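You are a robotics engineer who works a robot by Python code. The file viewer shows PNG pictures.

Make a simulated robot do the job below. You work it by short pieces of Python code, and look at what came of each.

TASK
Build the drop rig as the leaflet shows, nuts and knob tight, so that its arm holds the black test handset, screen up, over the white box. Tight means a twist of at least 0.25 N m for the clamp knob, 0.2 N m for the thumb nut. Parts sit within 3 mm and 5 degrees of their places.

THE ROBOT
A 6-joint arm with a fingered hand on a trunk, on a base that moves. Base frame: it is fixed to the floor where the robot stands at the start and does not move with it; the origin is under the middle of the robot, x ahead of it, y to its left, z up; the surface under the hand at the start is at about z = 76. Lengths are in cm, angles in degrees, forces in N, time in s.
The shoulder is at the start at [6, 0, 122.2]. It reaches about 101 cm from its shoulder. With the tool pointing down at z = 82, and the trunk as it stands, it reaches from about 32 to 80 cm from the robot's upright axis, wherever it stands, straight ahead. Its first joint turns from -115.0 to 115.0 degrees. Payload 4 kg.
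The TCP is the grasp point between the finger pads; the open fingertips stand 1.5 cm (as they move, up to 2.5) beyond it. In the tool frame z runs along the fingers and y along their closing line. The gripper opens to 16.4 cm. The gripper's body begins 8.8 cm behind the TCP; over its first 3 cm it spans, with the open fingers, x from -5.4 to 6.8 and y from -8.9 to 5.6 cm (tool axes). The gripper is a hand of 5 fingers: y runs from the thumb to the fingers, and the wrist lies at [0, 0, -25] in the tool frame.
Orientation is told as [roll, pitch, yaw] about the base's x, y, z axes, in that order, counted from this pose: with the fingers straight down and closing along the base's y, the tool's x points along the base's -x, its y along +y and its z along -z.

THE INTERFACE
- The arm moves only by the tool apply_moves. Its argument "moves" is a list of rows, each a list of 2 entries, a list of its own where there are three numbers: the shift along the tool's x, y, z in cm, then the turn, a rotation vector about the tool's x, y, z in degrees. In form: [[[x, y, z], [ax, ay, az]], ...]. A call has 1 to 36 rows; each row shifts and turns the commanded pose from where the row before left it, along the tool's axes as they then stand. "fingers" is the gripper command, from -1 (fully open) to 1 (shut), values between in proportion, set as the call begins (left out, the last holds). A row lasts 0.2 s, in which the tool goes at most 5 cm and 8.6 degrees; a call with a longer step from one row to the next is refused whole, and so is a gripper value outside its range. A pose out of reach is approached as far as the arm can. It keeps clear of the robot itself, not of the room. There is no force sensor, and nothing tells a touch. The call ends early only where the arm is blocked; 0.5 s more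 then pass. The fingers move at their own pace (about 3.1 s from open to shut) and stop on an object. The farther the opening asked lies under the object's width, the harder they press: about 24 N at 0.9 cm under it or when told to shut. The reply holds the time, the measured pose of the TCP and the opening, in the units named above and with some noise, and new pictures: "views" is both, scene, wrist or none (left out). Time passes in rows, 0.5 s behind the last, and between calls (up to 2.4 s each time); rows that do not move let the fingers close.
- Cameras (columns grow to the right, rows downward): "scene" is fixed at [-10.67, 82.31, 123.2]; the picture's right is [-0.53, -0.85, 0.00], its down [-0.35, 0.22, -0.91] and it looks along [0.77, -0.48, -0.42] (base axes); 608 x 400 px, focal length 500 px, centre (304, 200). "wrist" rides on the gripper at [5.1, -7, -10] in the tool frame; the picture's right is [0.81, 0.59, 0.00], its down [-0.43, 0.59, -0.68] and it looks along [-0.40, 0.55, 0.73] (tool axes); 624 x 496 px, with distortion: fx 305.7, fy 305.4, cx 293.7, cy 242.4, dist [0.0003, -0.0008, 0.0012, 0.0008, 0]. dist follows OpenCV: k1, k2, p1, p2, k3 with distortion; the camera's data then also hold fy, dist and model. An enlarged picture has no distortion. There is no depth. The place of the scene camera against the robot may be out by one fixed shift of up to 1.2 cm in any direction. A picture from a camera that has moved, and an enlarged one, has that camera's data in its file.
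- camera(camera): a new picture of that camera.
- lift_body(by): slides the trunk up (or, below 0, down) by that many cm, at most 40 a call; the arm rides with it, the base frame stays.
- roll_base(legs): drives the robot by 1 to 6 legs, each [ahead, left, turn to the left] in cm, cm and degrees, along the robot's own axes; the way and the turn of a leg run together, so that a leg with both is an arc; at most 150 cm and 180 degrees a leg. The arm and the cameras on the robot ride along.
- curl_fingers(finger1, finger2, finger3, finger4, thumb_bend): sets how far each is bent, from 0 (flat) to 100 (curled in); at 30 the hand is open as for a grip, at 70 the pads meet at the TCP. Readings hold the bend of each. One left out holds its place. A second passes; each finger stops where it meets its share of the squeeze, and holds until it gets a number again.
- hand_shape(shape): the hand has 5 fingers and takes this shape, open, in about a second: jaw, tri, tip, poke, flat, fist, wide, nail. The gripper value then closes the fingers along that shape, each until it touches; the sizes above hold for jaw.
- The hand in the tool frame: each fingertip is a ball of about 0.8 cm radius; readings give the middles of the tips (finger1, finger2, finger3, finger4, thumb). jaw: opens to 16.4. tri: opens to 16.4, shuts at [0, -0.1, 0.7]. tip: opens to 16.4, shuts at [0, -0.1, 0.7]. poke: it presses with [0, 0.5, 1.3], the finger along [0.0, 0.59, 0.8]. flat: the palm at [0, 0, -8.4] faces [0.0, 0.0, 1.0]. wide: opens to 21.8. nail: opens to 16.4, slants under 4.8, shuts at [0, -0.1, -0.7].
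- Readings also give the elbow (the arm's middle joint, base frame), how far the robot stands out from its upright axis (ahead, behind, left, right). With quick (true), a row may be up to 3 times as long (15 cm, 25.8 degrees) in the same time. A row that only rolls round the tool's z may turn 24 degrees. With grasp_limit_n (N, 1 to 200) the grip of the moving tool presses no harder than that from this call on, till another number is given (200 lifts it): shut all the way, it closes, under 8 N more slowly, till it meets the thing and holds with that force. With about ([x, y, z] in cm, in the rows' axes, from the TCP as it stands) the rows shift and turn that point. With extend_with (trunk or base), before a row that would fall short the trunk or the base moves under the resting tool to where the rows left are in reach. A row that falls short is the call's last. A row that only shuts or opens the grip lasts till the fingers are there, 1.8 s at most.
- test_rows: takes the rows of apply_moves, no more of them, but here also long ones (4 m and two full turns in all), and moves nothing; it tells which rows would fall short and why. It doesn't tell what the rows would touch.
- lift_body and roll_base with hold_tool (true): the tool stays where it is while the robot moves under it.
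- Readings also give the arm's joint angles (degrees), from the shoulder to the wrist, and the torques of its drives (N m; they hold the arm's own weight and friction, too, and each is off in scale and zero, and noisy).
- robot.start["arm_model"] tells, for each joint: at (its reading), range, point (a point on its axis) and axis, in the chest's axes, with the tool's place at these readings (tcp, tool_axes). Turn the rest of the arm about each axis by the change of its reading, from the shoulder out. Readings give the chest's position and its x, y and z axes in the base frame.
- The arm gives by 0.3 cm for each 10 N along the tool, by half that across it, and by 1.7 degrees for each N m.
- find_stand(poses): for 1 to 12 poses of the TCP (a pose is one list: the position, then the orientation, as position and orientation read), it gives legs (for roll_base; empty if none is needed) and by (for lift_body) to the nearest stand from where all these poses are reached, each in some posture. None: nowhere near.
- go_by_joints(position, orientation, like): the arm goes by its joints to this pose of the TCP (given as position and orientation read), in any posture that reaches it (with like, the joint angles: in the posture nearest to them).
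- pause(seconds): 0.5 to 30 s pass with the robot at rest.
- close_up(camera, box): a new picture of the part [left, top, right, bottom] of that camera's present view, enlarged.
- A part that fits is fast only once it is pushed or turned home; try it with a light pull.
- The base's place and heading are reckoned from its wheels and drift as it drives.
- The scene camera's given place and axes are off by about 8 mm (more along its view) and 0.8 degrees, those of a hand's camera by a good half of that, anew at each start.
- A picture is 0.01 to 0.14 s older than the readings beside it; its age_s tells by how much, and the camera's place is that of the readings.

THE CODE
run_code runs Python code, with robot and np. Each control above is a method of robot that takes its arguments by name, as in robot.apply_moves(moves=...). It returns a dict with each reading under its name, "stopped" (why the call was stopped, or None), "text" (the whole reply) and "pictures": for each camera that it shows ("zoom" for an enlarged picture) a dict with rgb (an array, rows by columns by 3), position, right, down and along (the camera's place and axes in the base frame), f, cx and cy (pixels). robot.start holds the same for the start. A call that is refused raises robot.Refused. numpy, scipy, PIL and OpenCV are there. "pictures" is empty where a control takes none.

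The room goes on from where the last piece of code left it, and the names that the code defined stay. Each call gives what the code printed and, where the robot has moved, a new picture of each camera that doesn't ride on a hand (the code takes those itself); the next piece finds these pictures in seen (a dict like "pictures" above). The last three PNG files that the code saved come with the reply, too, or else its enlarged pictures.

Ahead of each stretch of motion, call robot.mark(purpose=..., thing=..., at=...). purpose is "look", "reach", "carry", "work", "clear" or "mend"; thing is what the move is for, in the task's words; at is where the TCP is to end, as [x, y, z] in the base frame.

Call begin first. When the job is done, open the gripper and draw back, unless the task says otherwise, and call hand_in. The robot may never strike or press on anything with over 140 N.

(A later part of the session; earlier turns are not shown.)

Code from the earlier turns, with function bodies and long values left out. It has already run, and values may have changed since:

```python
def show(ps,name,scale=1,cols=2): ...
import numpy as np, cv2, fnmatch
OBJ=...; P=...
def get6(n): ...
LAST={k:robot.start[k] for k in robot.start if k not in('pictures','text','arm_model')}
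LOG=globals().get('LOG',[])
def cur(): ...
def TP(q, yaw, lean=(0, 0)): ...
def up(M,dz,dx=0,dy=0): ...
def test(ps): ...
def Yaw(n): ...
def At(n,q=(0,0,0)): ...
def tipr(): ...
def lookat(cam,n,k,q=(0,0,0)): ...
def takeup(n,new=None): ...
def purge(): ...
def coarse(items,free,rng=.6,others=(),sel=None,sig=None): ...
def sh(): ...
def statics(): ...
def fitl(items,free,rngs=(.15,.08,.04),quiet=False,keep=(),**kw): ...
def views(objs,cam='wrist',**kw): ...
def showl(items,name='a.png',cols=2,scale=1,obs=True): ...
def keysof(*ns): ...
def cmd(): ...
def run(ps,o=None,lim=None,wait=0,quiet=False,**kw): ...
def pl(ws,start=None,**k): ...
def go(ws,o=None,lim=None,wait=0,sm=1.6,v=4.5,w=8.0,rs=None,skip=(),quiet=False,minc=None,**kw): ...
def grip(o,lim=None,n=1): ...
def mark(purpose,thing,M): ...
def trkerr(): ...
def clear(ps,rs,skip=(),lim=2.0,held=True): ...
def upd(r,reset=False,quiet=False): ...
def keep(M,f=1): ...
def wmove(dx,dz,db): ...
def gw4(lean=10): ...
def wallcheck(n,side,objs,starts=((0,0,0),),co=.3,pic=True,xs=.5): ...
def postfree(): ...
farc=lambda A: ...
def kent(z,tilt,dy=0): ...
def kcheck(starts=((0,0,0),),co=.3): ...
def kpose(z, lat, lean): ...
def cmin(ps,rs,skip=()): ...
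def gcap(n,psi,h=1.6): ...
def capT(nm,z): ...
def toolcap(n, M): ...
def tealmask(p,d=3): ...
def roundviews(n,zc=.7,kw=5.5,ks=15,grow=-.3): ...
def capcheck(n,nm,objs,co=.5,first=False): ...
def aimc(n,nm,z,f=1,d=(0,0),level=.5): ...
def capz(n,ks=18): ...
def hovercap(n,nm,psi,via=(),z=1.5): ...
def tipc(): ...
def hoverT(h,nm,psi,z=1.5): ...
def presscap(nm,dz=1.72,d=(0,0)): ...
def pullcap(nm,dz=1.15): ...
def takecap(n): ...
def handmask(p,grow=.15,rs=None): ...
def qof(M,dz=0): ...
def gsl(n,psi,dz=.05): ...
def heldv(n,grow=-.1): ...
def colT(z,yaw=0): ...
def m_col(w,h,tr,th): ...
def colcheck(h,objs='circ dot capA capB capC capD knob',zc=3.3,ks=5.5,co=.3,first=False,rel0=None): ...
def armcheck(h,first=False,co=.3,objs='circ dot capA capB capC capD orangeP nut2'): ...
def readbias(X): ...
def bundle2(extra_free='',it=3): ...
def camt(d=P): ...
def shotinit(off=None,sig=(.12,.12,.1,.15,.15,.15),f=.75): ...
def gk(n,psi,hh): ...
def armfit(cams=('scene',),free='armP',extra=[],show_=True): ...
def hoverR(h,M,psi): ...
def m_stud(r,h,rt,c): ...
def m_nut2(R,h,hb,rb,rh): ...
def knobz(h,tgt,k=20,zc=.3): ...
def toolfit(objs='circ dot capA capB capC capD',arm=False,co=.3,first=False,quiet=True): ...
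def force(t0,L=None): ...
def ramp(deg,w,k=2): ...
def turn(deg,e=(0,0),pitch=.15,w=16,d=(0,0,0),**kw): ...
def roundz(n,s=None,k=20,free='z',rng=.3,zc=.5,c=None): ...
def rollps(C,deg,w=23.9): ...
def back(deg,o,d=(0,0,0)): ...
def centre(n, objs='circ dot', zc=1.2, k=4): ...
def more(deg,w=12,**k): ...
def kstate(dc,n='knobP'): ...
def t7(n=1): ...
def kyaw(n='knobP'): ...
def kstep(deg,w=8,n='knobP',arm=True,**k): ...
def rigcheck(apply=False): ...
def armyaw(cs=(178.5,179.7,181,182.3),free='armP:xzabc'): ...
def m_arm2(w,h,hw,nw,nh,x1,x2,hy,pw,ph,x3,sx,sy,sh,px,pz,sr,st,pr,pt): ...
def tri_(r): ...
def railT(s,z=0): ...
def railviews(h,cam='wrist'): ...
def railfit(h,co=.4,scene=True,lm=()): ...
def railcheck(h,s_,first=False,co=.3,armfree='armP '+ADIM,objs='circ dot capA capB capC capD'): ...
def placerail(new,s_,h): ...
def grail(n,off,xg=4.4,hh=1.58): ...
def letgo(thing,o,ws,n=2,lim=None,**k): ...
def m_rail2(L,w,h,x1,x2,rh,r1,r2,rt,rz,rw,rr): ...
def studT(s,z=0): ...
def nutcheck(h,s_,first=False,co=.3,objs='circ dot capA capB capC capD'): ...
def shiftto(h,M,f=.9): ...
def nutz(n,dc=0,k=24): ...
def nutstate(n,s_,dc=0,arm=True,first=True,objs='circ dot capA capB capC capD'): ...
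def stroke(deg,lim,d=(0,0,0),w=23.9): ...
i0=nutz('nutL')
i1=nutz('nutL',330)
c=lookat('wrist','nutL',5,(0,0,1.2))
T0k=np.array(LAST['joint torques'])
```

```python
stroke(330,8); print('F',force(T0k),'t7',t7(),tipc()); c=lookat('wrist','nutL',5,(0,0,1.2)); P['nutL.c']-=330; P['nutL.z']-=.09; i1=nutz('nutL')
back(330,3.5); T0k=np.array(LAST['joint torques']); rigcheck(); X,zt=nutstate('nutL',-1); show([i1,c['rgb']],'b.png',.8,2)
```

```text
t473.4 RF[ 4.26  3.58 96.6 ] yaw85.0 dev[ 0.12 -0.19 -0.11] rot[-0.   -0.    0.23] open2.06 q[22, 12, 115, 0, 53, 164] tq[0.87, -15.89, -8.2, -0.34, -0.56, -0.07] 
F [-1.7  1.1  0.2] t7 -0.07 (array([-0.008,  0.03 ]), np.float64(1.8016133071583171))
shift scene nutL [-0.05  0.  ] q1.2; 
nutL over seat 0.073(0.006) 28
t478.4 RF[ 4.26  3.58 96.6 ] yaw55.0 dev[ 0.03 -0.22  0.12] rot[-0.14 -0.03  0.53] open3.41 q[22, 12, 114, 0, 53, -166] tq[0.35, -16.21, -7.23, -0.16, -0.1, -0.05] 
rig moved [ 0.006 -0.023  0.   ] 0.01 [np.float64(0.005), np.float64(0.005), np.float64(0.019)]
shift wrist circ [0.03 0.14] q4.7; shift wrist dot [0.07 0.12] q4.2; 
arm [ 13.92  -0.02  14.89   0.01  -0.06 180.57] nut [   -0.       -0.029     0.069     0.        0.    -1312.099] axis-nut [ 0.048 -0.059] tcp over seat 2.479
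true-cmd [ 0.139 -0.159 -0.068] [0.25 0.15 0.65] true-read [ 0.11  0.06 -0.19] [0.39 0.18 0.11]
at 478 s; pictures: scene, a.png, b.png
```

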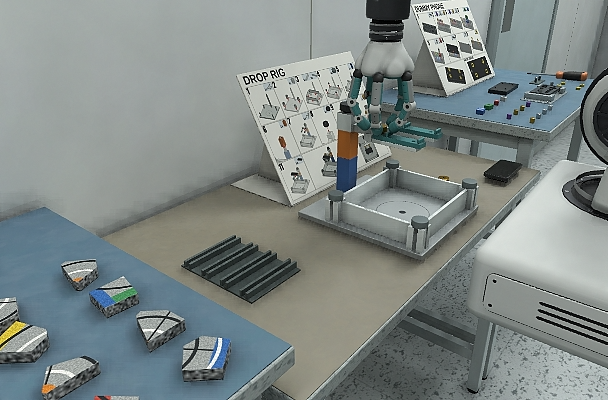

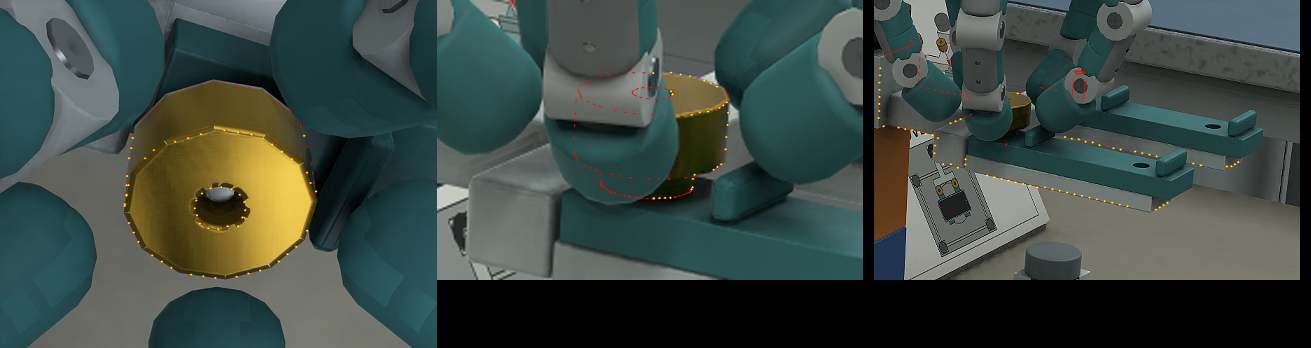

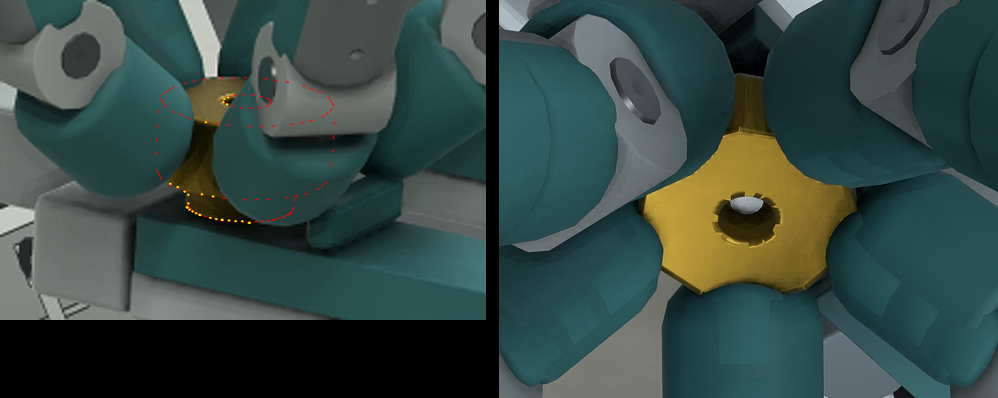

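```python
stroke(260,10,d=(-.03,.03,0)); print('F',force(T0k),'t7',t7(),tipc()); P['nutL.c']-=260; P['nutL.z']-=.07; i1=nutz('nutL'); im=kyaw('nutL'); show([i1,im],'a.png',.8,2)
```

```text
t482.6 RF[ 4.23  3.61 96.6 ] yaw155.0 dev[ 0.2  -0.18  0.1 ] rot[-0.   -0.    0.03] open1.99 q[22, 12, 115, 0, 53, 94] tq[0.48, -15.72, -7.43, -0.09, -0.43, -0.01] 
F [-1.2  0.3  1.3] t7 -0.01 (array([0.013, 0.028]), np.float64(1.7668291025887337))
shift scene nutL [-0.05 -0.01] q1.4; 
nutL over seat -0.008(0.011) 11
shift wrist nutL [-0.02  0.  ] q1.4; 
lag 5.1(4.5)
at 483 s; pictures: scene, a.png
```

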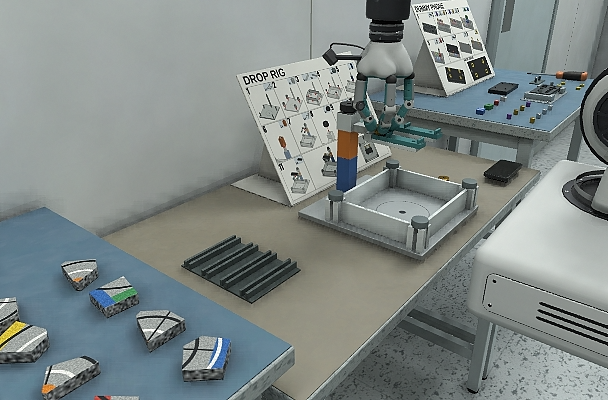

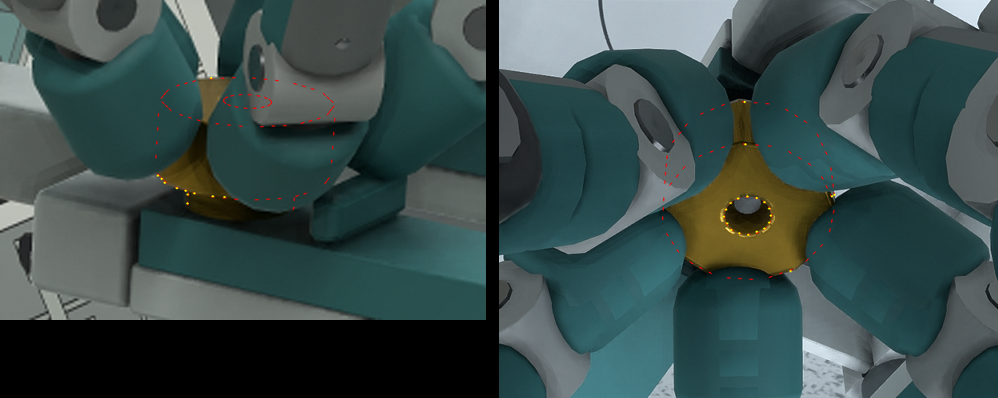

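```python
def nstep(n,deg,w=12,**k):
    more(deg,w,**k); P[n+'.c']-=deg; print('F',force(T0k),'t7',t7(),tipc(),np.array(LAST['fingertips'])[:,2]); c=lookat('wrist',n,6,(0,0,1.2)); s=lookat('scene',n,20,(0,0,.8)); show([s['rgb'],c['rgb']],'a.png',.8,2); purge()
nstep('nutL',35)
```

```text
t483.8 RF[ 4.23  3.61 96.6 ] yaw120.0 dev[ 0.25 -0.21  0.09] rot[ 0.15 -0.26  0.03] open2.04 q[22, 12, 115, 0, 53, 129] tq[1.87, -15.17, -6.33, -0.67, -0.15, 0.05] 
F [0.8 2.6 2.6] t7 0.05 (array([0.039, 0.036]), np.float64(1.7527550648682644)) [0.57 0.62 0.67 0.74 0.66]
at 484 s; pictures: scene, a.png
```

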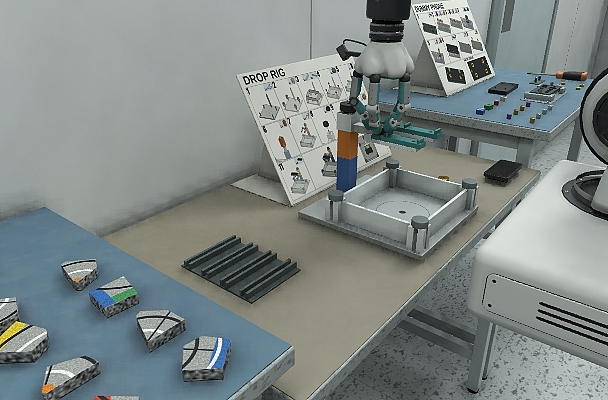

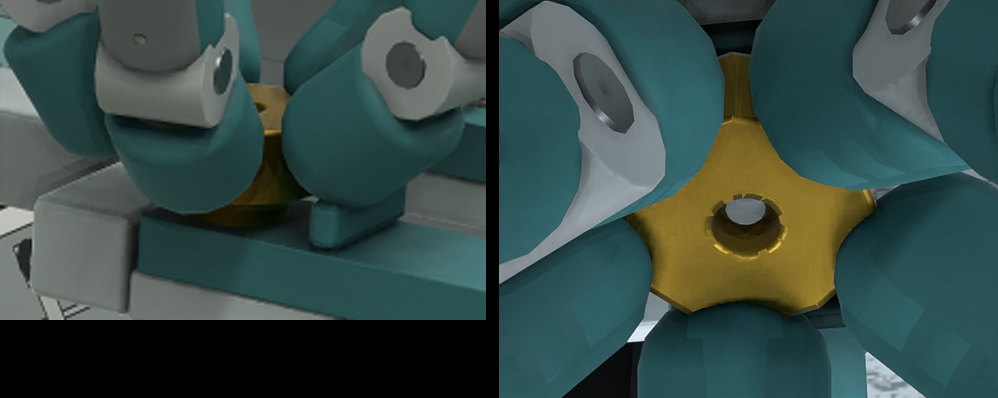

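```python
nstep('nutL',32,11,lim=14)
```

```text
t485.2 RF[ 4.23  3.61 96.6 ] yaw88.0 dev[ 0.05 -0.22  0.49] rot[-0.32 -0.49  0.04] open1.94 q[22, 12, 115, 0, 53, 161] tq[2.15, -12.09, -4.82, -0.64, -0.05, 0.04] 
F [0.9 2.7 7.7] t7 0.04 (array([0.141, 0.122]), np.float64(1.4666932398508814)) [0.43 0.48 0.57 0.52 0.36]
at 485 s; pictures: scene, a.png
```

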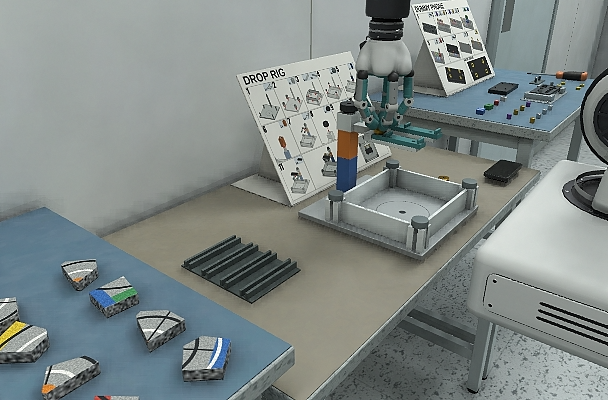

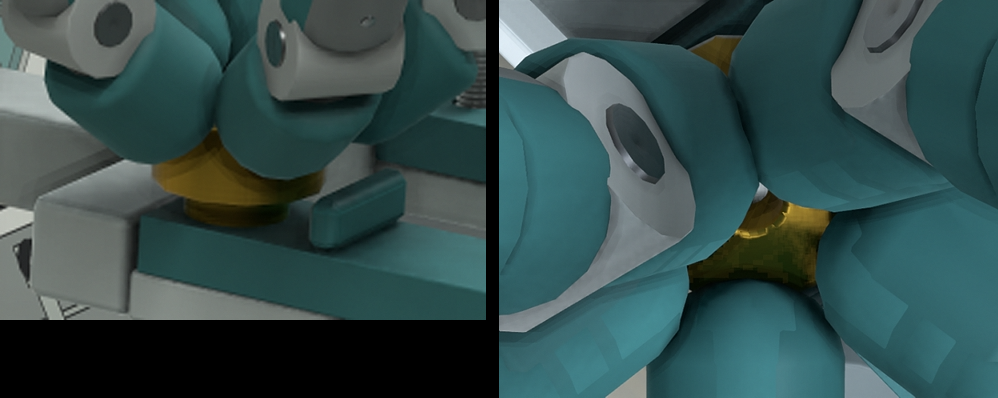

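```python
C=cmd(); T=TP([4.24,3.62,96.2],-141); mark('work','thumb nut',T)
R_=rollps(C,-131); ps=[C,C]+R_[1:]+[up(R_[-1],-.2),up(R_[-1],-.4)]
run(ps,o=5.6,lim=20); T0k=np.array(LAST['joint torques']); print(tipr(),LAST['bend'])
X,zt=nutstate('nutL',-1,dc=-20)
```

```text
t488.1 RF[ 4.23  3.61 96.2 ] yaw-141.0 dev[ 0.06 -0.22 -0.19] rot[-0.3  -0.11  0.33] open5.66 q[22, 13, 115, 0, 52, 30] tq[0.88, -15.68, -7.13, -0.07, -0.07, 0.01] 
[3.669 3.596 3.657 3.621 3.63 ] [56.0, 56.0, 56.0, 56.0, 57.0]
shift wrist circ [-0.15  0.02] q4.5; shift wrist dot [-0.14 -0.07] q4.8; 
arm [ 13.97   0.02  14.9    0.01  -0.12 180.72] nut [   -0.029    -0.017    -0.011     0.        0.    -1617.767] axis-nut [0.023 0.027] tcp over seat 1.997
true-cmd [ 0.212 -0.096 -0.153] [-0.08  0.    0.31] true-read [0.15 0.12 0.04] [ 0.21  0.12 -0.03]
at 488 s; pictures: scene, a.png
```

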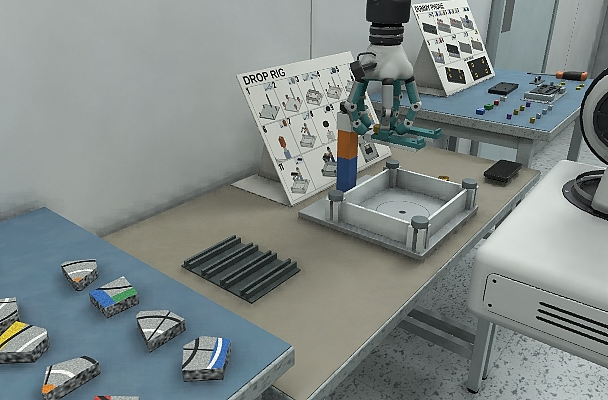

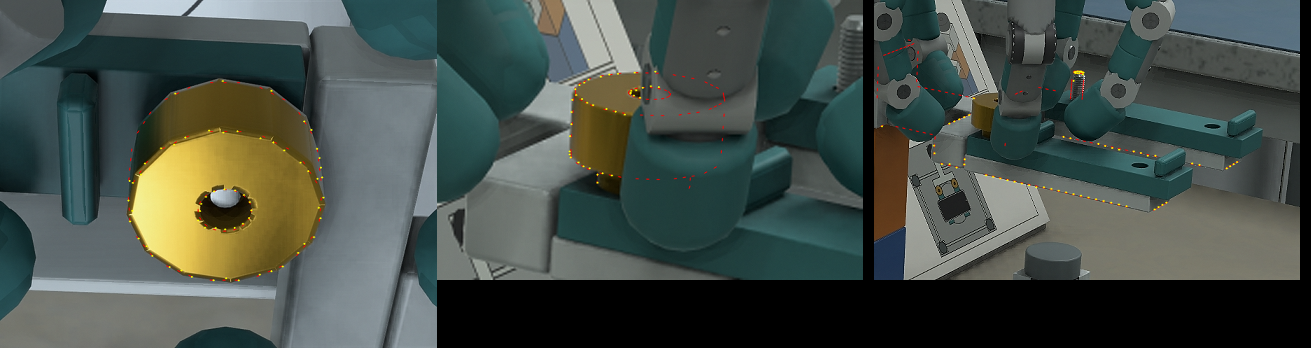

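```python
def curl3(b=73):
    r=robot.curl_fingers(finger2=b,finger3=b,thumb_bend=b); upd(r); print(tipr().round(2),np.array(LAST['fingertips'])[:,2],LAST['bend'],'F',force(T0k)); return r
more(2,2); curl3(); nstep('nutL',20,7)
```

```text
t488.9 RF[ 4.23  3.61 96.2 ] yaw-143.0 dev[ 0.04 -0.43 -0.03] rot[-0.2   0.1   0.23] open5.66 q[22, 13, 115, 0, 52, 32] tq[0.38, -16.12, -6.87, -0.19, -0.03, 0.0] 
t490.2 RF[ 4.23  3.61 96.2 ] yaw-143.0 dev[-0.08 -0.01 -0.2 ] rot[0.1  0.2  0.33] open2.00 q[22, 13, 115, 0, 52, 32] tq[1.77, -17.38, -10.18, -0.81, -2.8, 0.01] 
[3.67 2.29 2.25 3.62 1.34] [0.7  0.89 0.84 0.6  0.8 ] [56.0, 62.0, 62.0, 56.0, 69.0] F [-8.1  6.2  2.8]
t491.3 RF[ 4.23  3.61 96.2 ] yaw-163.0 dev[-0.11  0.13 -0.02] rot[-0.06  0.19  0.73] open1.99 q[21, 12, 115, 0, 52, 52] tq[2.16, -17.02, -10.9, -0.91, -3.63, 0.06] 
F [-10.8   7.8   4.9] t7 0.06 (array([ 0.044, -0.712]), np.float64(2.8556087764819735)) [0.7  1.04 1.03 0.6  0.67]
at 491 s; pictures: scene, a.png
```

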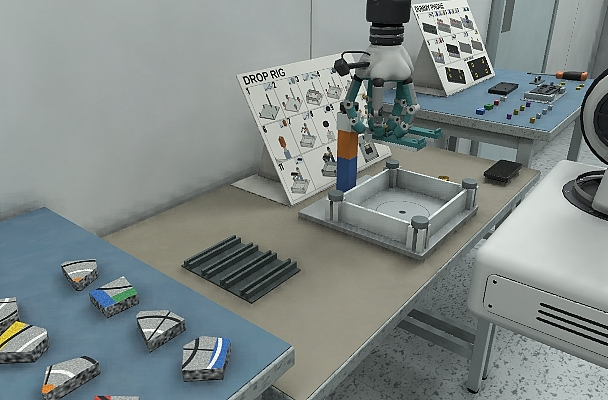

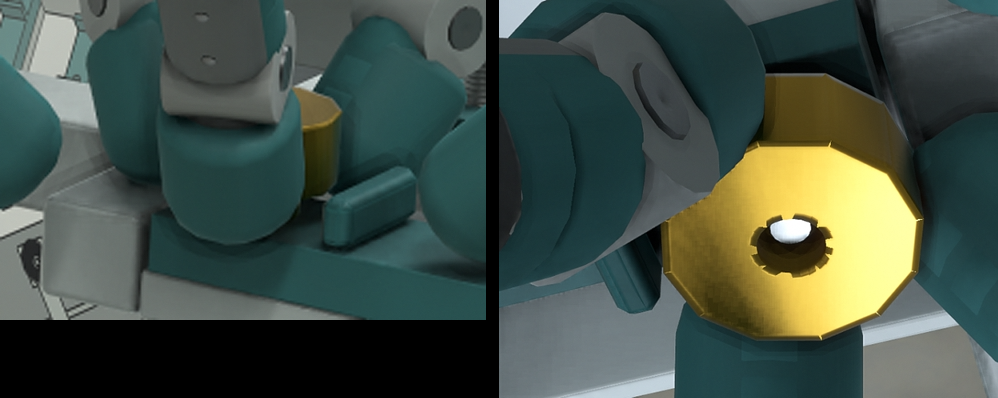

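```python
tr=np.array([np.hypot(*np.array(L['fingertips'])[:,:2].T) for L in LOG if L.get('shape')=='tri' and 'fingertips' in L]); print(np.sort(tr[:,[0,3]].min(1))[:12].round(1))
C=cmd(); T=TP([4.24,3.62,100.0],-143); mark('mend','thumb nut',T)
run([C,C]+pl([(up(C,1.2),1.0),T],sm=1.2)[1:],o=5.6); c=clear([cmd(),cmd()],[11.9,9,9,11.9,9],lim=3,held=False); c2=clear([cmd(),cmd()],[9,6,6,9,6],lim=3,held=False)
assert all(x[0]>.5 for x in list(c.values())+list(c2.values()))
upd(robot.hand_shape(shape='tri'))
X,zt=nutstate('nutL',-1,dc=-15); rigcheck()
```

```text
[9.3 9.3 9.3 9.3 9.3 9.3 9.3 9.3 9.3 9.3 9.3 9.3]
t492.9 RF[  4.24   3.62 100.  ] yaw-143.0 dev[ 0.16 -0.35  0.  ] rot[-0.1  -0.2  -0.07] open6.40 q[22, 10, 113, 0, 58, 32] tq[0.64, -14.61, -7.7, -0.14, 0.04, 0.0] 
rows 1 clear {'rig': (1.03, 0.0, 13), 'armP': (2.37, 0.0, 13), 'knobP': (0.55, 0.0, 13)}
rows 1 clear {'knobP': (1.53, 0.0, 13)}
t494.0 RF[  4.24   3.62 100.  ] yaw-143.0 dev[ 0.16 -0.35 -0.01] rot[-0.22 -0.04 -0.07] open15.61 q[22, 10, 113, 0, 58, 32] tq[0.68, -15.26, -7.53, -0.12, -0.04, -0.03] 
shift wrist circ [-0.16  0.02] q4.4; shift wrist dot [-0.08  0.08] q4.7; 
arm [ 13.98   0.02  14.91   0.11  -0.2  181.35] nut [   -0.032    -0.017    -0.026     0.        0.    -1627.467] axis-nut [0.077 0.161] tcp over seat 5.846
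true-cmd [ 0.233 -0.077 -0.091] [-0.12  0.04 -0.11] true-read [ 0.07  0.27 -0.08] [ 0.1   0.08 -0.05]
rig moved [ 0.006 -0.025  0.   ] 0.006 [np.float64(0.005), np.float64(0.005), np.float64(0.019)]
at 494 s; pictures: scene, a.png
```

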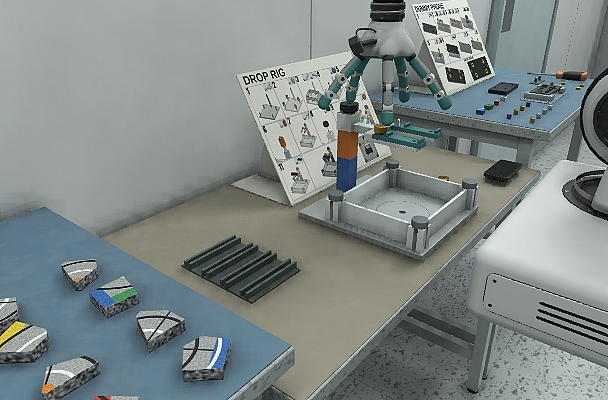

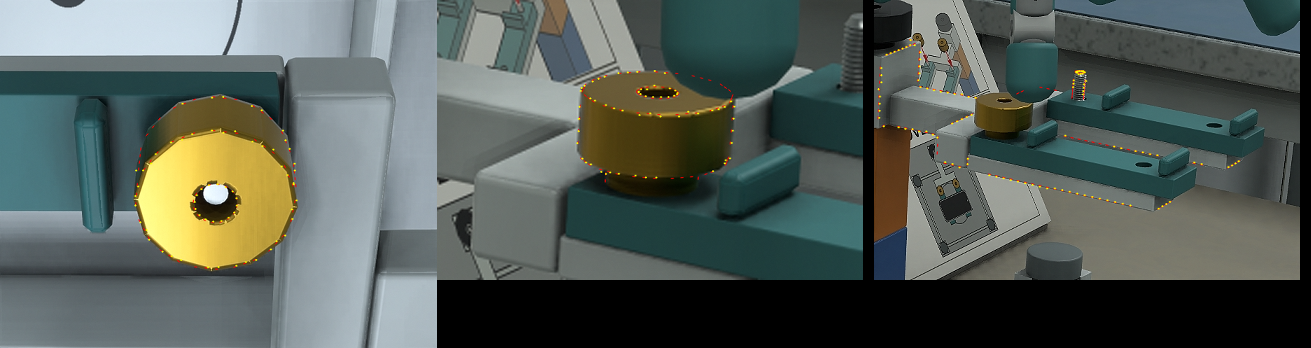

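```python
C=cmd(); T=TP([4.21,3.62,96.25],-143); mark('reach','thumb nut',T); ps=pl([(up(T,1.2),1.3),(T,.5)],sm=1.2); clear(ps,tri_(3.5),lim=1.5,held=False)
run([C,C]+ps[1:],o=5.2,lim=22); T0k=np.array(LAST['joint torques']); print(tipr())
X,zt=nutstate('nutL',-1)
```

```text
rows 6 clear {'armP': (0.66, 6.0, 13), 'railL': (1.2, 6.0, 34), 'nutL': (0.99, 6.0, 13)}
t498.0 RF[ 4.21  3.62 96.25] yaw-143.0 dev[ 0.06 -0.25  0.06] rot[-0.22 -0.04 -0.07] open5.17 q[22, 13, 115, 0, 52, 32] tq[0.43, -16.07, -6.88, -0.17, -0.11, -0.03] 
[11.701  3.407  3.375 11.663  3.371]
shift wrist circ [-0.15  0.04] q4.5; shift wrist dot [-0.14 -0.03] q4.7; 
arm [ 13.97   0.03  14.91   0.03  -0.18 181.38] nut [   -0.036     0.004    -0.013     0.        0.    -1631.505] axis-nut [0.033 0.144] tcp over seat 2.147
true-cmd [ 0.219 -0.101 -0.044] [-0.13  0.09 -0.15] true-read [ 0.16  0.15 -0.1 ] [ 0.09  0.13 -0.09]
at 498 s; pictures: scene, a.png
```

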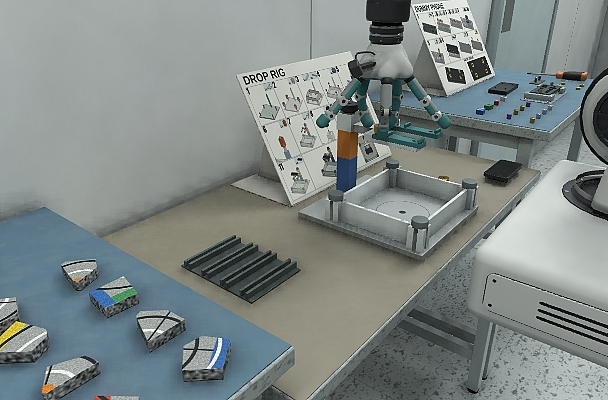

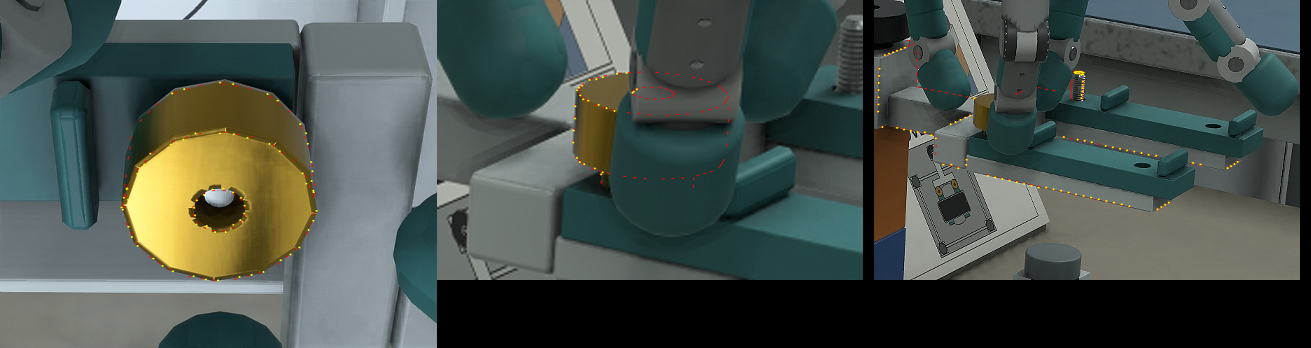

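```python
C=cmd(); D_=up(C,-.07); mark('work','thumb nut',D_); run([C,D_,D_,D_,D_,D_],o=1.0,lim=20)
print(tipr().round(2),np.array(LAST['fingertips'])[:,2],LAST['bend'],'F',force(T0k),'t7',t7())
c=lookat('wrist','nutL',5,(0,0,1.2)); s=lookat('scene','nutL',8,(3,0,.8)); show([s['rgb'],c['rgb']],'a.png',.8,2)
```

```text
t500.3 RF[ 4.21  3.62 96.18] yaw-143.0 dev[ 0.14 -0.3  -0.14] rot[-0.22 -0.04 -0.07] open2.42 q[22, 13, 115, 0, 52, 32] tq[0.27, -17.18, -7.79, 0.06, 0.43, -0.08] 
[ 9.64  1.95  1.82 10.12  1.61] [0.37 0.62 0.6  0.23 0.51] [24.0, 65.0, 65.0, 19.0, 65.0] F [ 1.4 -1.4 -4.4] t7 -0.08
at 500 s; pictures: scene, a.png
```

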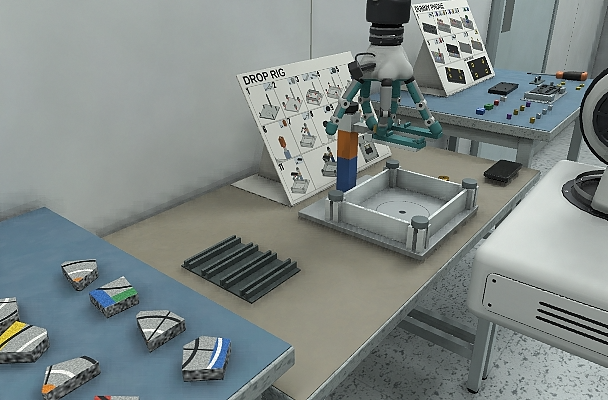

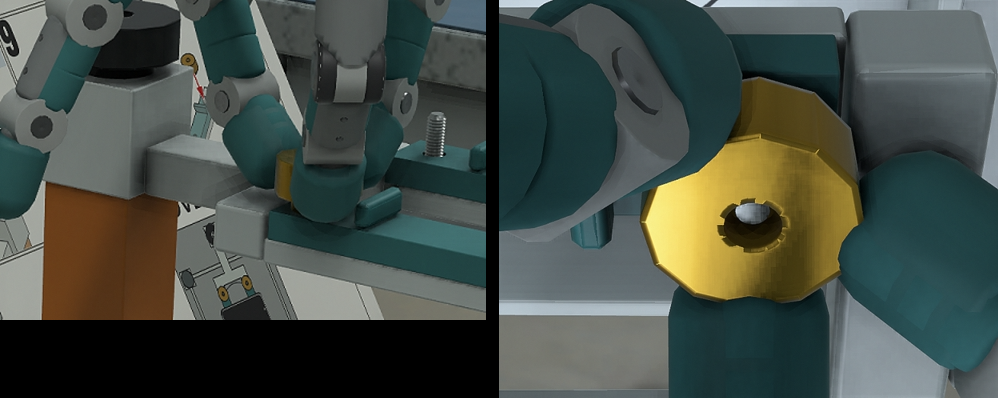

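```python
def nstep(n,deg,w=7,**k):
    more(deg,w,**k); P[n+'.c']-=deg; print('F',force(T0k),'t7',t7(),tipr().round(2),np.array(LAST['fingertips'])[:,2]); im=kyaw(n); print('c',P[n+'.c']); s=lookat('scene',n,7,(4,0,.8)); show([s['rgb'],im],'a.png',.8,2); purge()
nstep('nutL',14)
```

```text
t501.4 RF[ 4.21  3.62 96.18] yaw-157.0 dev[ 0.13 -0.31 -0.16] rot[0.09 0.04 0.23] open2.41 q[22, 13, 115, 0, 52, 46] tq[-0.22, -17.82, -9.5, 0.24, -0.77, 0.21] 
F [-3.  -0.7 -3.6] t7 0.21 [ 9.39  1.82  1.71 10.12  1.61] [0.54 0.69 0.65 0.23 0.51]
shift wrist nutL [-0.08 -0.02] q2.5; 
lag 4.6(2.2)
c -1640.9292021217238
at 501 s; pictures: scene, a.png
```

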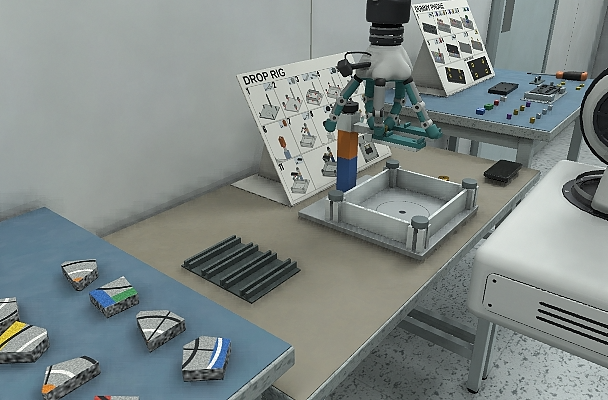

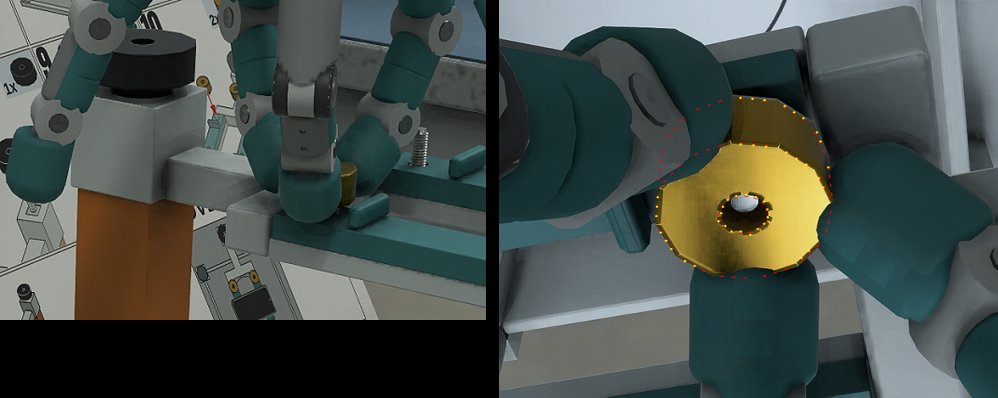

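```python
nstep('nutL',18)
```

```text
t503.3 RF[ 4.21  3.62 96.18] yaw-175.0 dev[ 0.17 -0.26 -0.11] rot[-0.1  -0.01  0.83] open2.41 q[22, 13, 115, 0, 52, 63] tq[0.71, -18.7, -7.97, 0.03, 0.69, 0.27] 
F [ 2.7 -1.4 -7.1] t7 0.27 [ 9.39  1.86  1.71 10.12  1.61] [0.54 0.58 0.65 0.23 0.51]
shift wrist nutL [-0.1   0.01] q2.7; 
lag 3.7(2.4)
c -1655.256965867606
at 503 s; pictures: scene, a.png
```

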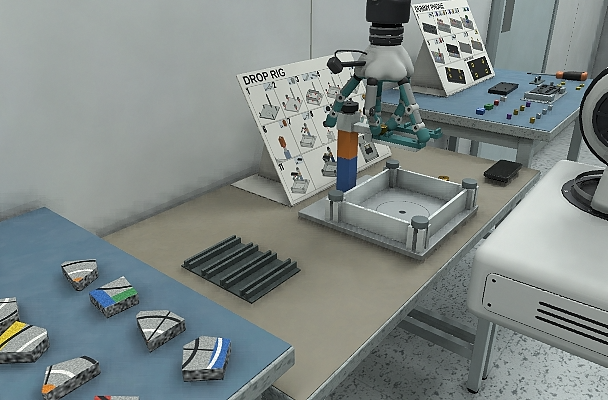

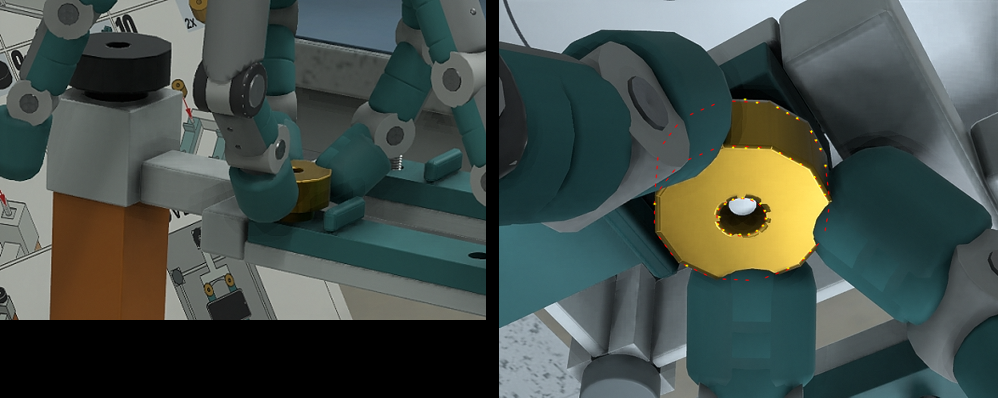

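```python
C=cmd(); run([C,C]+rollps(C,-31,16)[1:],o=4.2); T0k=np.array(LAST['joint torques']); im=kyaw('nutL'); print('c',P['nutL.c'],'t7',t7())
C=cmd(); run([C,C]+rollps(C,24,8)[1:],o=1.0,lim=20); P['nutL.c']-=16
print('F',force(T0k),'t7',t7(),tipr().round(2)); im=kyaw('nutL'); print('c',P['nutL.c']); s=lookat('scene','nutL',7,(4,0,.8)); show([s['rgb'],im],'a.png',.8,2); purge()
```

```text
t506.3 RF[ 4.21  3.62 96.18] yaw-144.0 dev[ 0.06 -0.23 -0.08] rot[-0.2   0.1   0.23] open4.27 q[22, 13, 115, 0, 52, 33] tq[0.88, -15.39, -7.06, -0.09, -0.11, -0.01] 
shift wrist nutL [-0.07 -0.07] q3.2; 
lag 2.3(1.6)
c -1652.92704287594 t7 -0.01
t508.4 RF[ 4.21  3.62 96.18] yaw-168.0 dev[ 0.08 -0.2  -0.13] rot[-0.04  0.2   0.63] open2.63 q[22, 13, 115, 0, 52, 57] tq[0.36, -18.34, -8.54, 0.31, 0.47, 0.12] 
F [ 1.5 -2.3 -7.3] t7 0.12 [ 9.98  1.97  1.85 10.36  1.66]
shift wrist nutL [-0.12 -0.05] q2.0; 
lag -10.7(2.3)
c -1679.6666898871258
at 508 s; pictures: scene, a.png
```

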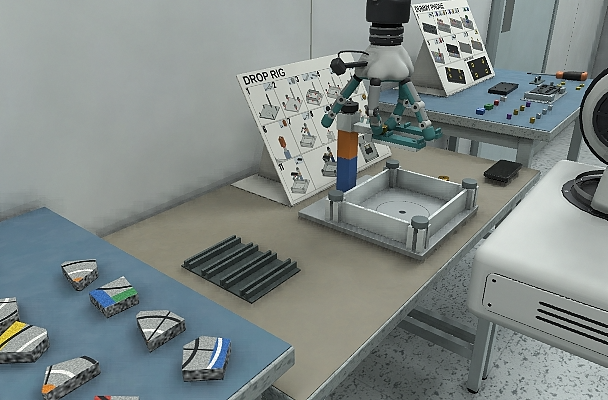

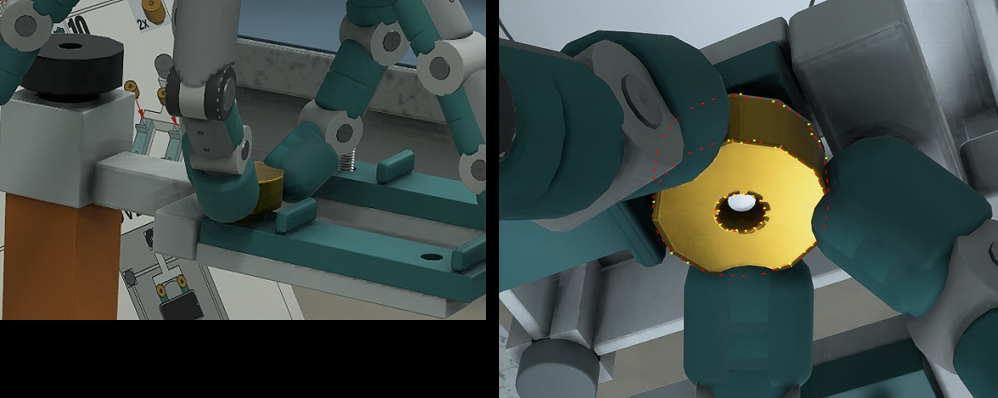

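```python
P['nutL.c']=-1652; C=cmd(); run([C,C,C,C]+rollps(C,14,5)[1:]); P['nutL.c']-=7
print('F',force(T0k),'t7',t7(),tipr().round(2)); im=kyaw('nutL'); print('c',P['nutL.c']); s=lookat('scene','nutL',12,(1,0,.8)); show([s['rgb'],im],'a.png',.8,2); purge()
```

```text
t510.3 RF[ 4.21  3.62 96.18] yaw-182.0 dev[ 0.18 -0.34 -0.17] rot[ 0.09 -0.2   0.63] open2.63 q[22, 13, 115, 0, 52, 70] tq[0.89, -15.88, -6.25, 0.06, 0.64, 0.34] 
F [ 2.5 -1.4 -1.8] t7 0.34 [9.39 1.84 1.82 9.34 1.66]
shift wrist nutL [-0.09  0.07] q2.7; 
lag -3.3(2.7)
c -1662.3125280716008
at 510 s; pictures: scene, a.png
```

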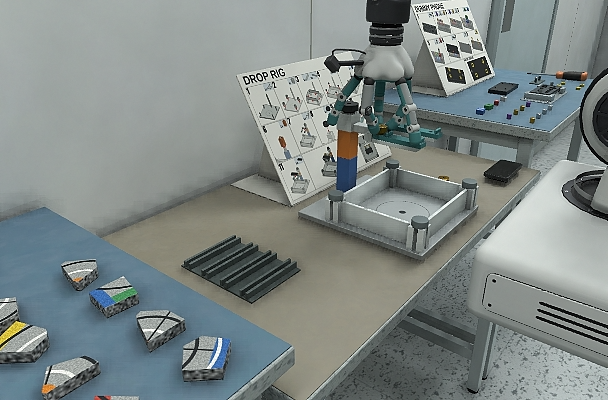

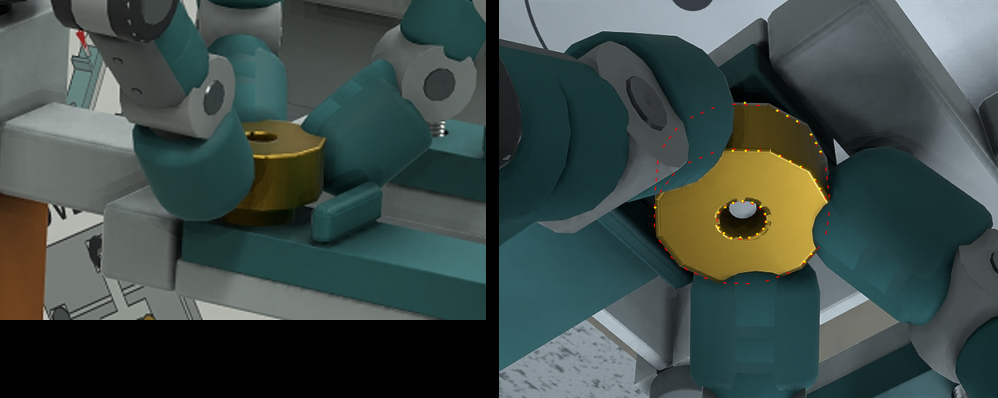

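```python
C=cmd(); W0=[(up(C,1.5),1.0),TP([2.0,1.0,100.2],-170)]; clear(pl(W0,sm=1.2)[1:],tri_(2.9),lim=1,held=False)
letgo('thumb nut',4.4,W0,n=1,lim=14,sm=1.2)
c=clear([cmd(),cmd()],9,lim=3,held=False); assert all(x[0]>.8 for x in c.values())
upd(robot.hand_shape(shape='jaw'))
X,zt=nutstate('nutL',-1); NUTL=get6('nutL').copy()
for psi in (-100,-80,-60,-40,-20,0):
    g=gk('nut2',psi,2.2); print(psi,qof(g)[0],end=' '); clear([up(g,8),g],2.9,skip=('table','nut2'),lim=2.5,held=False)
```

```text
rows 4 clear {'armP': (0.86, 0.0, 13), 'railL': (0.4, 0.0, 20), 'nutL': (0.28, 0.0, 13)}
t513.0 RF[  2.    1.  100.2] yaw-170.0 dev[ 0.12 -0.04 -0.23] rot[ 0.13 -0.18  0.33] open4.42 q[26, 8, 115, 0, 57, 54] tq[0.63, -14.22, -7.73, -0.2, 0.01, -0.01] 
rows 1 clear {}
t513.9 RF[  2.    1.  100.2] yaw-170.0 dev[ 0.14 -0.07 -0.18] rot[ 0.13 -0.18  0.33] open15.70 q[26, 8, 115, 0, 57, 55] tq[0.5, -14.51, -7.3, -0.1, -0.08, -0.04] 
shift wrist circ [-0.05  0.16] q4.6; shift wrist dot [-0.04  0.02] q3.1; 
arm [ 13.95   0.04  14.91   0.08  -0.14 181.15] nut [   -0.011    -0.018    -0.012     0.        0.    -1659.783] axis-nut [-2.183 -2.344] tcp over seat 5.866
true-cmd [ 0.172  0.089 -0.272] [ 0.13 -0.13  0.3 ] true-read [ 0.03  0.16 -0.09] [-0.01  0.05 -0.03]
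-100 [47, 46, 92, 0, 42, -36] rows 1 clear {}
-80 [47, 46, 92, 0, 42, -56] rows 1 clear {}
-60 [47, 46, 92, 0, 42, -76] rows 1 clear {}
-40 [47, 46, 92, 0, 42, -96] rows 1 clear {}
-20 [47, 46, 92, 0, 42, -116] rows 1 clear {}
0 [47, 46, 92, 0, 42, -136] rows 1 clear {}
at 514 s; pictures: scene, a.png
```

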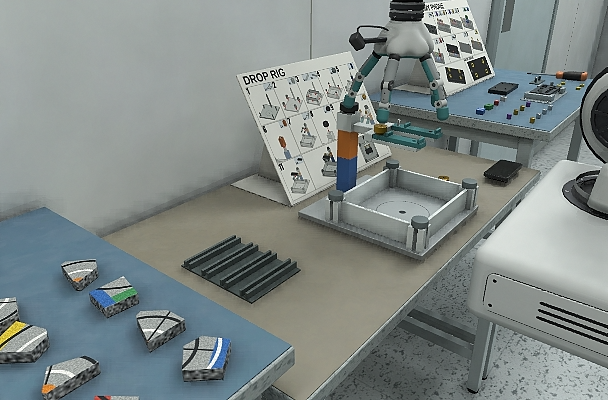

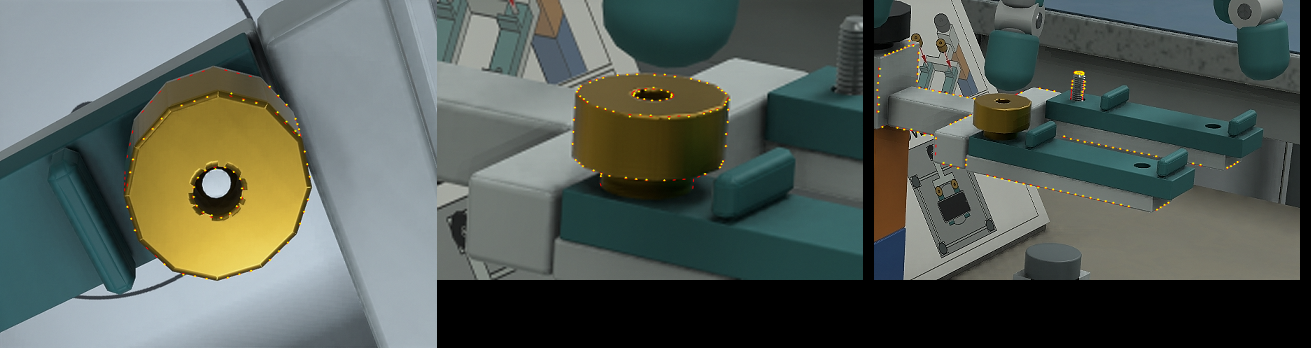

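```python
C=cmd(); g=gk('nut2',-55,2.2)
ws=[TP([1.6,-10,100],-135),TP([1.3,-20,92],-95),up(g,6),(up(g,2.4),1.4)]
ps=pl(ws,w=8.3); clear(ps[:7],8.5,lim=2.5); c=clear(ps[6:],5.5,lim=2.5); t=test(ps+[g]); assert 'every row' in t
mark('reach','thumb nut',g); go(ws,o=4.0,w=8.3)
shotinit(); it=views('nut2 capD circ dot'); print([n for p,n in it])
coarse(it[:1],sh()+':xy',.4,others=statics()); fitl(it,sh()+' nut2:xyc',keep=keysof('nut2')); trkerr(); print(At('nut2'),Yaw('nut2'))
showl(it,cols=3,scale=.6); purge()
```

```text
rows 6 clear {'armP': (1.94, 6.0, 6)}
rows 13 clear {}
every row is in reach
fingertips at the last pose, as now bent (base frame): [[57.1, -0.3, 77.5], [65.7, 5.8, 77.4], [74.1, -0.2, 77.4], [71.3, -10.3, 77.5], [60.7, -10.3, 77.4]]
t518.6 RF[  1.3  -22.51  80.51] yaw-55.0 dev[ 0.18 -0.32  0.24] rot[-0.02 -0.14  0.23] open4.04 q[47, 44, 92, 0, 44, -82] tq[0.42, -24.14, -6.0, -0.14, -0.12, -0.03] 
['nut2', 'capD']
shift wrist nut2 [-0.12 -0.09] q3.1; 
w1009/nut2 40/78 0.09mm; w1010/capD 16/55 0.07mm; 
s234.x=0.170(0.016) s234.y=0.260(0.010) s234.z=0.179(0.028) s234.a=-0.018(0.109) s234.b=-0.086(0.139) s234.c=0.104(0.077) nut2.x=65.600(0.002) nut2.y=-2.985(0.002) nut2.c=33.273(0.500)
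true-cmd [0.247 0.189 0.178] [-0.05 -0.08  0.1 ] true-read [ 0.07  0.51 -0.06] [-0.02  0.06 -0.13]
[  1.303 -22.512  75.914] 13.653674633942952
at 519 s; pictures: scene, a.png
```

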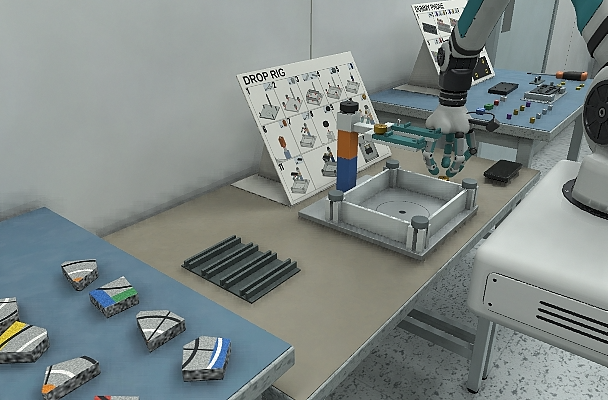

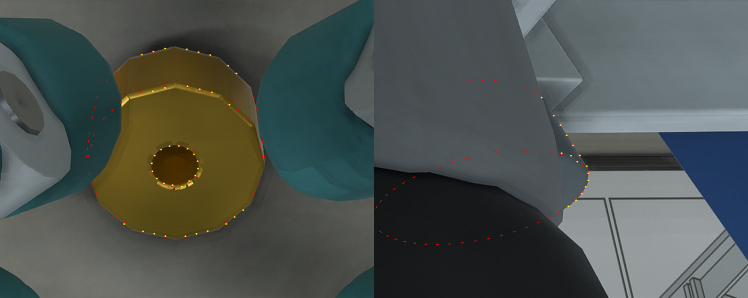

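```python
import inspect
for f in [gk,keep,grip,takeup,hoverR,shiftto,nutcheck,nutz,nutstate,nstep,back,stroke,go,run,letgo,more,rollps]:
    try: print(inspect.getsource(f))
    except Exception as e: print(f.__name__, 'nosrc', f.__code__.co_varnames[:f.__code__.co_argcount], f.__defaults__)
print(qof(cmd()), qof(cur()))
print(OBJ['nut2'])
```

```text
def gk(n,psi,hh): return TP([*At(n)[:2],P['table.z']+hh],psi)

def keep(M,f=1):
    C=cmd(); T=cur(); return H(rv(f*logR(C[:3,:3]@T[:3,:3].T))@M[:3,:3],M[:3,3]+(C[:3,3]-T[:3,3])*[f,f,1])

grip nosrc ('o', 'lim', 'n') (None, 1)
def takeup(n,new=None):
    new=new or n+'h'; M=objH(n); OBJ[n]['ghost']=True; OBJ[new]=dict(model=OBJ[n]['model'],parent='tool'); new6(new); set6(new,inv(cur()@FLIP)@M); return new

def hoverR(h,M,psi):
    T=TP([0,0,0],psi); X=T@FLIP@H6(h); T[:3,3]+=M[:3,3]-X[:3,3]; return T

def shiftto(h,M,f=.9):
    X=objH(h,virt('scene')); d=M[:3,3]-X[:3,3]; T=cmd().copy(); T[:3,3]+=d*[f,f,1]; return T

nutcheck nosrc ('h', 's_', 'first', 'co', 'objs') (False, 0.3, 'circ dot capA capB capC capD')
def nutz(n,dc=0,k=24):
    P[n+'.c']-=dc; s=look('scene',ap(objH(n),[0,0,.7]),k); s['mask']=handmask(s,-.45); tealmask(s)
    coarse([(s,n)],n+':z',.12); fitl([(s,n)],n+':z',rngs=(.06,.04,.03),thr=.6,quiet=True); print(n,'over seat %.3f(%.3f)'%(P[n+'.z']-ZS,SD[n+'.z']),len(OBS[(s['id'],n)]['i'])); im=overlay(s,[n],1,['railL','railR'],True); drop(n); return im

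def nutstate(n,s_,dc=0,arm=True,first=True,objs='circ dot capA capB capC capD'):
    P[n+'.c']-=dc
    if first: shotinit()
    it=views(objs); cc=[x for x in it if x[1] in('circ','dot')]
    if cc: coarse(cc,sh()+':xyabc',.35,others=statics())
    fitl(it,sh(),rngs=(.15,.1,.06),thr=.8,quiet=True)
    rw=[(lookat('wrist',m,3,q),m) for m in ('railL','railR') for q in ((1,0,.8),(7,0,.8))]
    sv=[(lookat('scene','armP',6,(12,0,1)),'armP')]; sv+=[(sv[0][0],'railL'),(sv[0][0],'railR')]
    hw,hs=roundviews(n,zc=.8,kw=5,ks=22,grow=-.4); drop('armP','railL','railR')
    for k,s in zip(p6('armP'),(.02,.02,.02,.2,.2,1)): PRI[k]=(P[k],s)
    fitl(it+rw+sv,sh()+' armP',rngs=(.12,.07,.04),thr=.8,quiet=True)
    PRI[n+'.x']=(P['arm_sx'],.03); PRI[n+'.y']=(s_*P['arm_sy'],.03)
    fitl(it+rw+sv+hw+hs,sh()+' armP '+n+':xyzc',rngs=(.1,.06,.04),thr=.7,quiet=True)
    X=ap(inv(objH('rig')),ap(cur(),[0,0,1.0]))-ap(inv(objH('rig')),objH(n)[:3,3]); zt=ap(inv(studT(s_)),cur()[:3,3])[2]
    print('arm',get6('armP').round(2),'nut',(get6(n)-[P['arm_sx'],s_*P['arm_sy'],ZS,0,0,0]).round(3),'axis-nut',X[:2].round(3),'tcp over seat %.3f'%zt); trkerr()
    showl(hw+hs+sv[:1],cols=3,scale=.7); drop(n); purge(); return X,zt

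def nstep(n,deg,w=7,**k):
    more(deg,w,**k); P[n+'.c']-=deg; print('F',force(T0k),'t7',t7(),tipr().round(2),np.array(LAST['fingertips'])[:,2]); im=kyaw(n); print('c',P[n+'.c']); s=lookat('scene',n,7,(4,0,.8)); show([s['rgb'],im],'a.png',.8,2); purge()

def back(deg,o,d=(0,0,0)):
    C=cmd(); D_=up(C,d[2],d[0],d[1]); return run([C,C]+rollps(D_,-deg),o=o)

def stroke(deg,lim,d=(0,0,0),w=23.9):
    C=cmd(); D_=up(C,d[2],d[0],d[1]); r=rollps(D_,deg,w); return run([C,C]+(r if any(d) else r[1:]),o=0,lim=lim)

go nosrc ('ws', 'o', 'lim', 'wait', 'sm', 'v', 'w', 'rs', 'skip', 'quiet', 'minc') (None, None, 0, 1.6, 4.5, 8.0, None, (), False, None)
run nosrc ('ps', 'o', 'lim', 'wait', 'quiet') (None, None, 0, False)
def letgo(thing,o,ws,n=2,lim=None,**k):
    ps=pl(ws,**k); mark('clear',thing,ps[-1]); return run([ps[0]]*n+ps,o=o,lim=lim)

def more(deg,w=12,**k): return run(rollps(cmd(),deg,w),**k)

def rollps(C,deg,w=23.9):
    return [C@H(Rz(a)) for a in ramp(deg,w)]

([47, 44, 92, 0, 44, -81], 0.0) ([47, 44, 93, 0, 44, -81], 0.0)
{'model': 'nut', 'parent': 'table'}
at 519 s; pictures: none, as the robot has not moved
```

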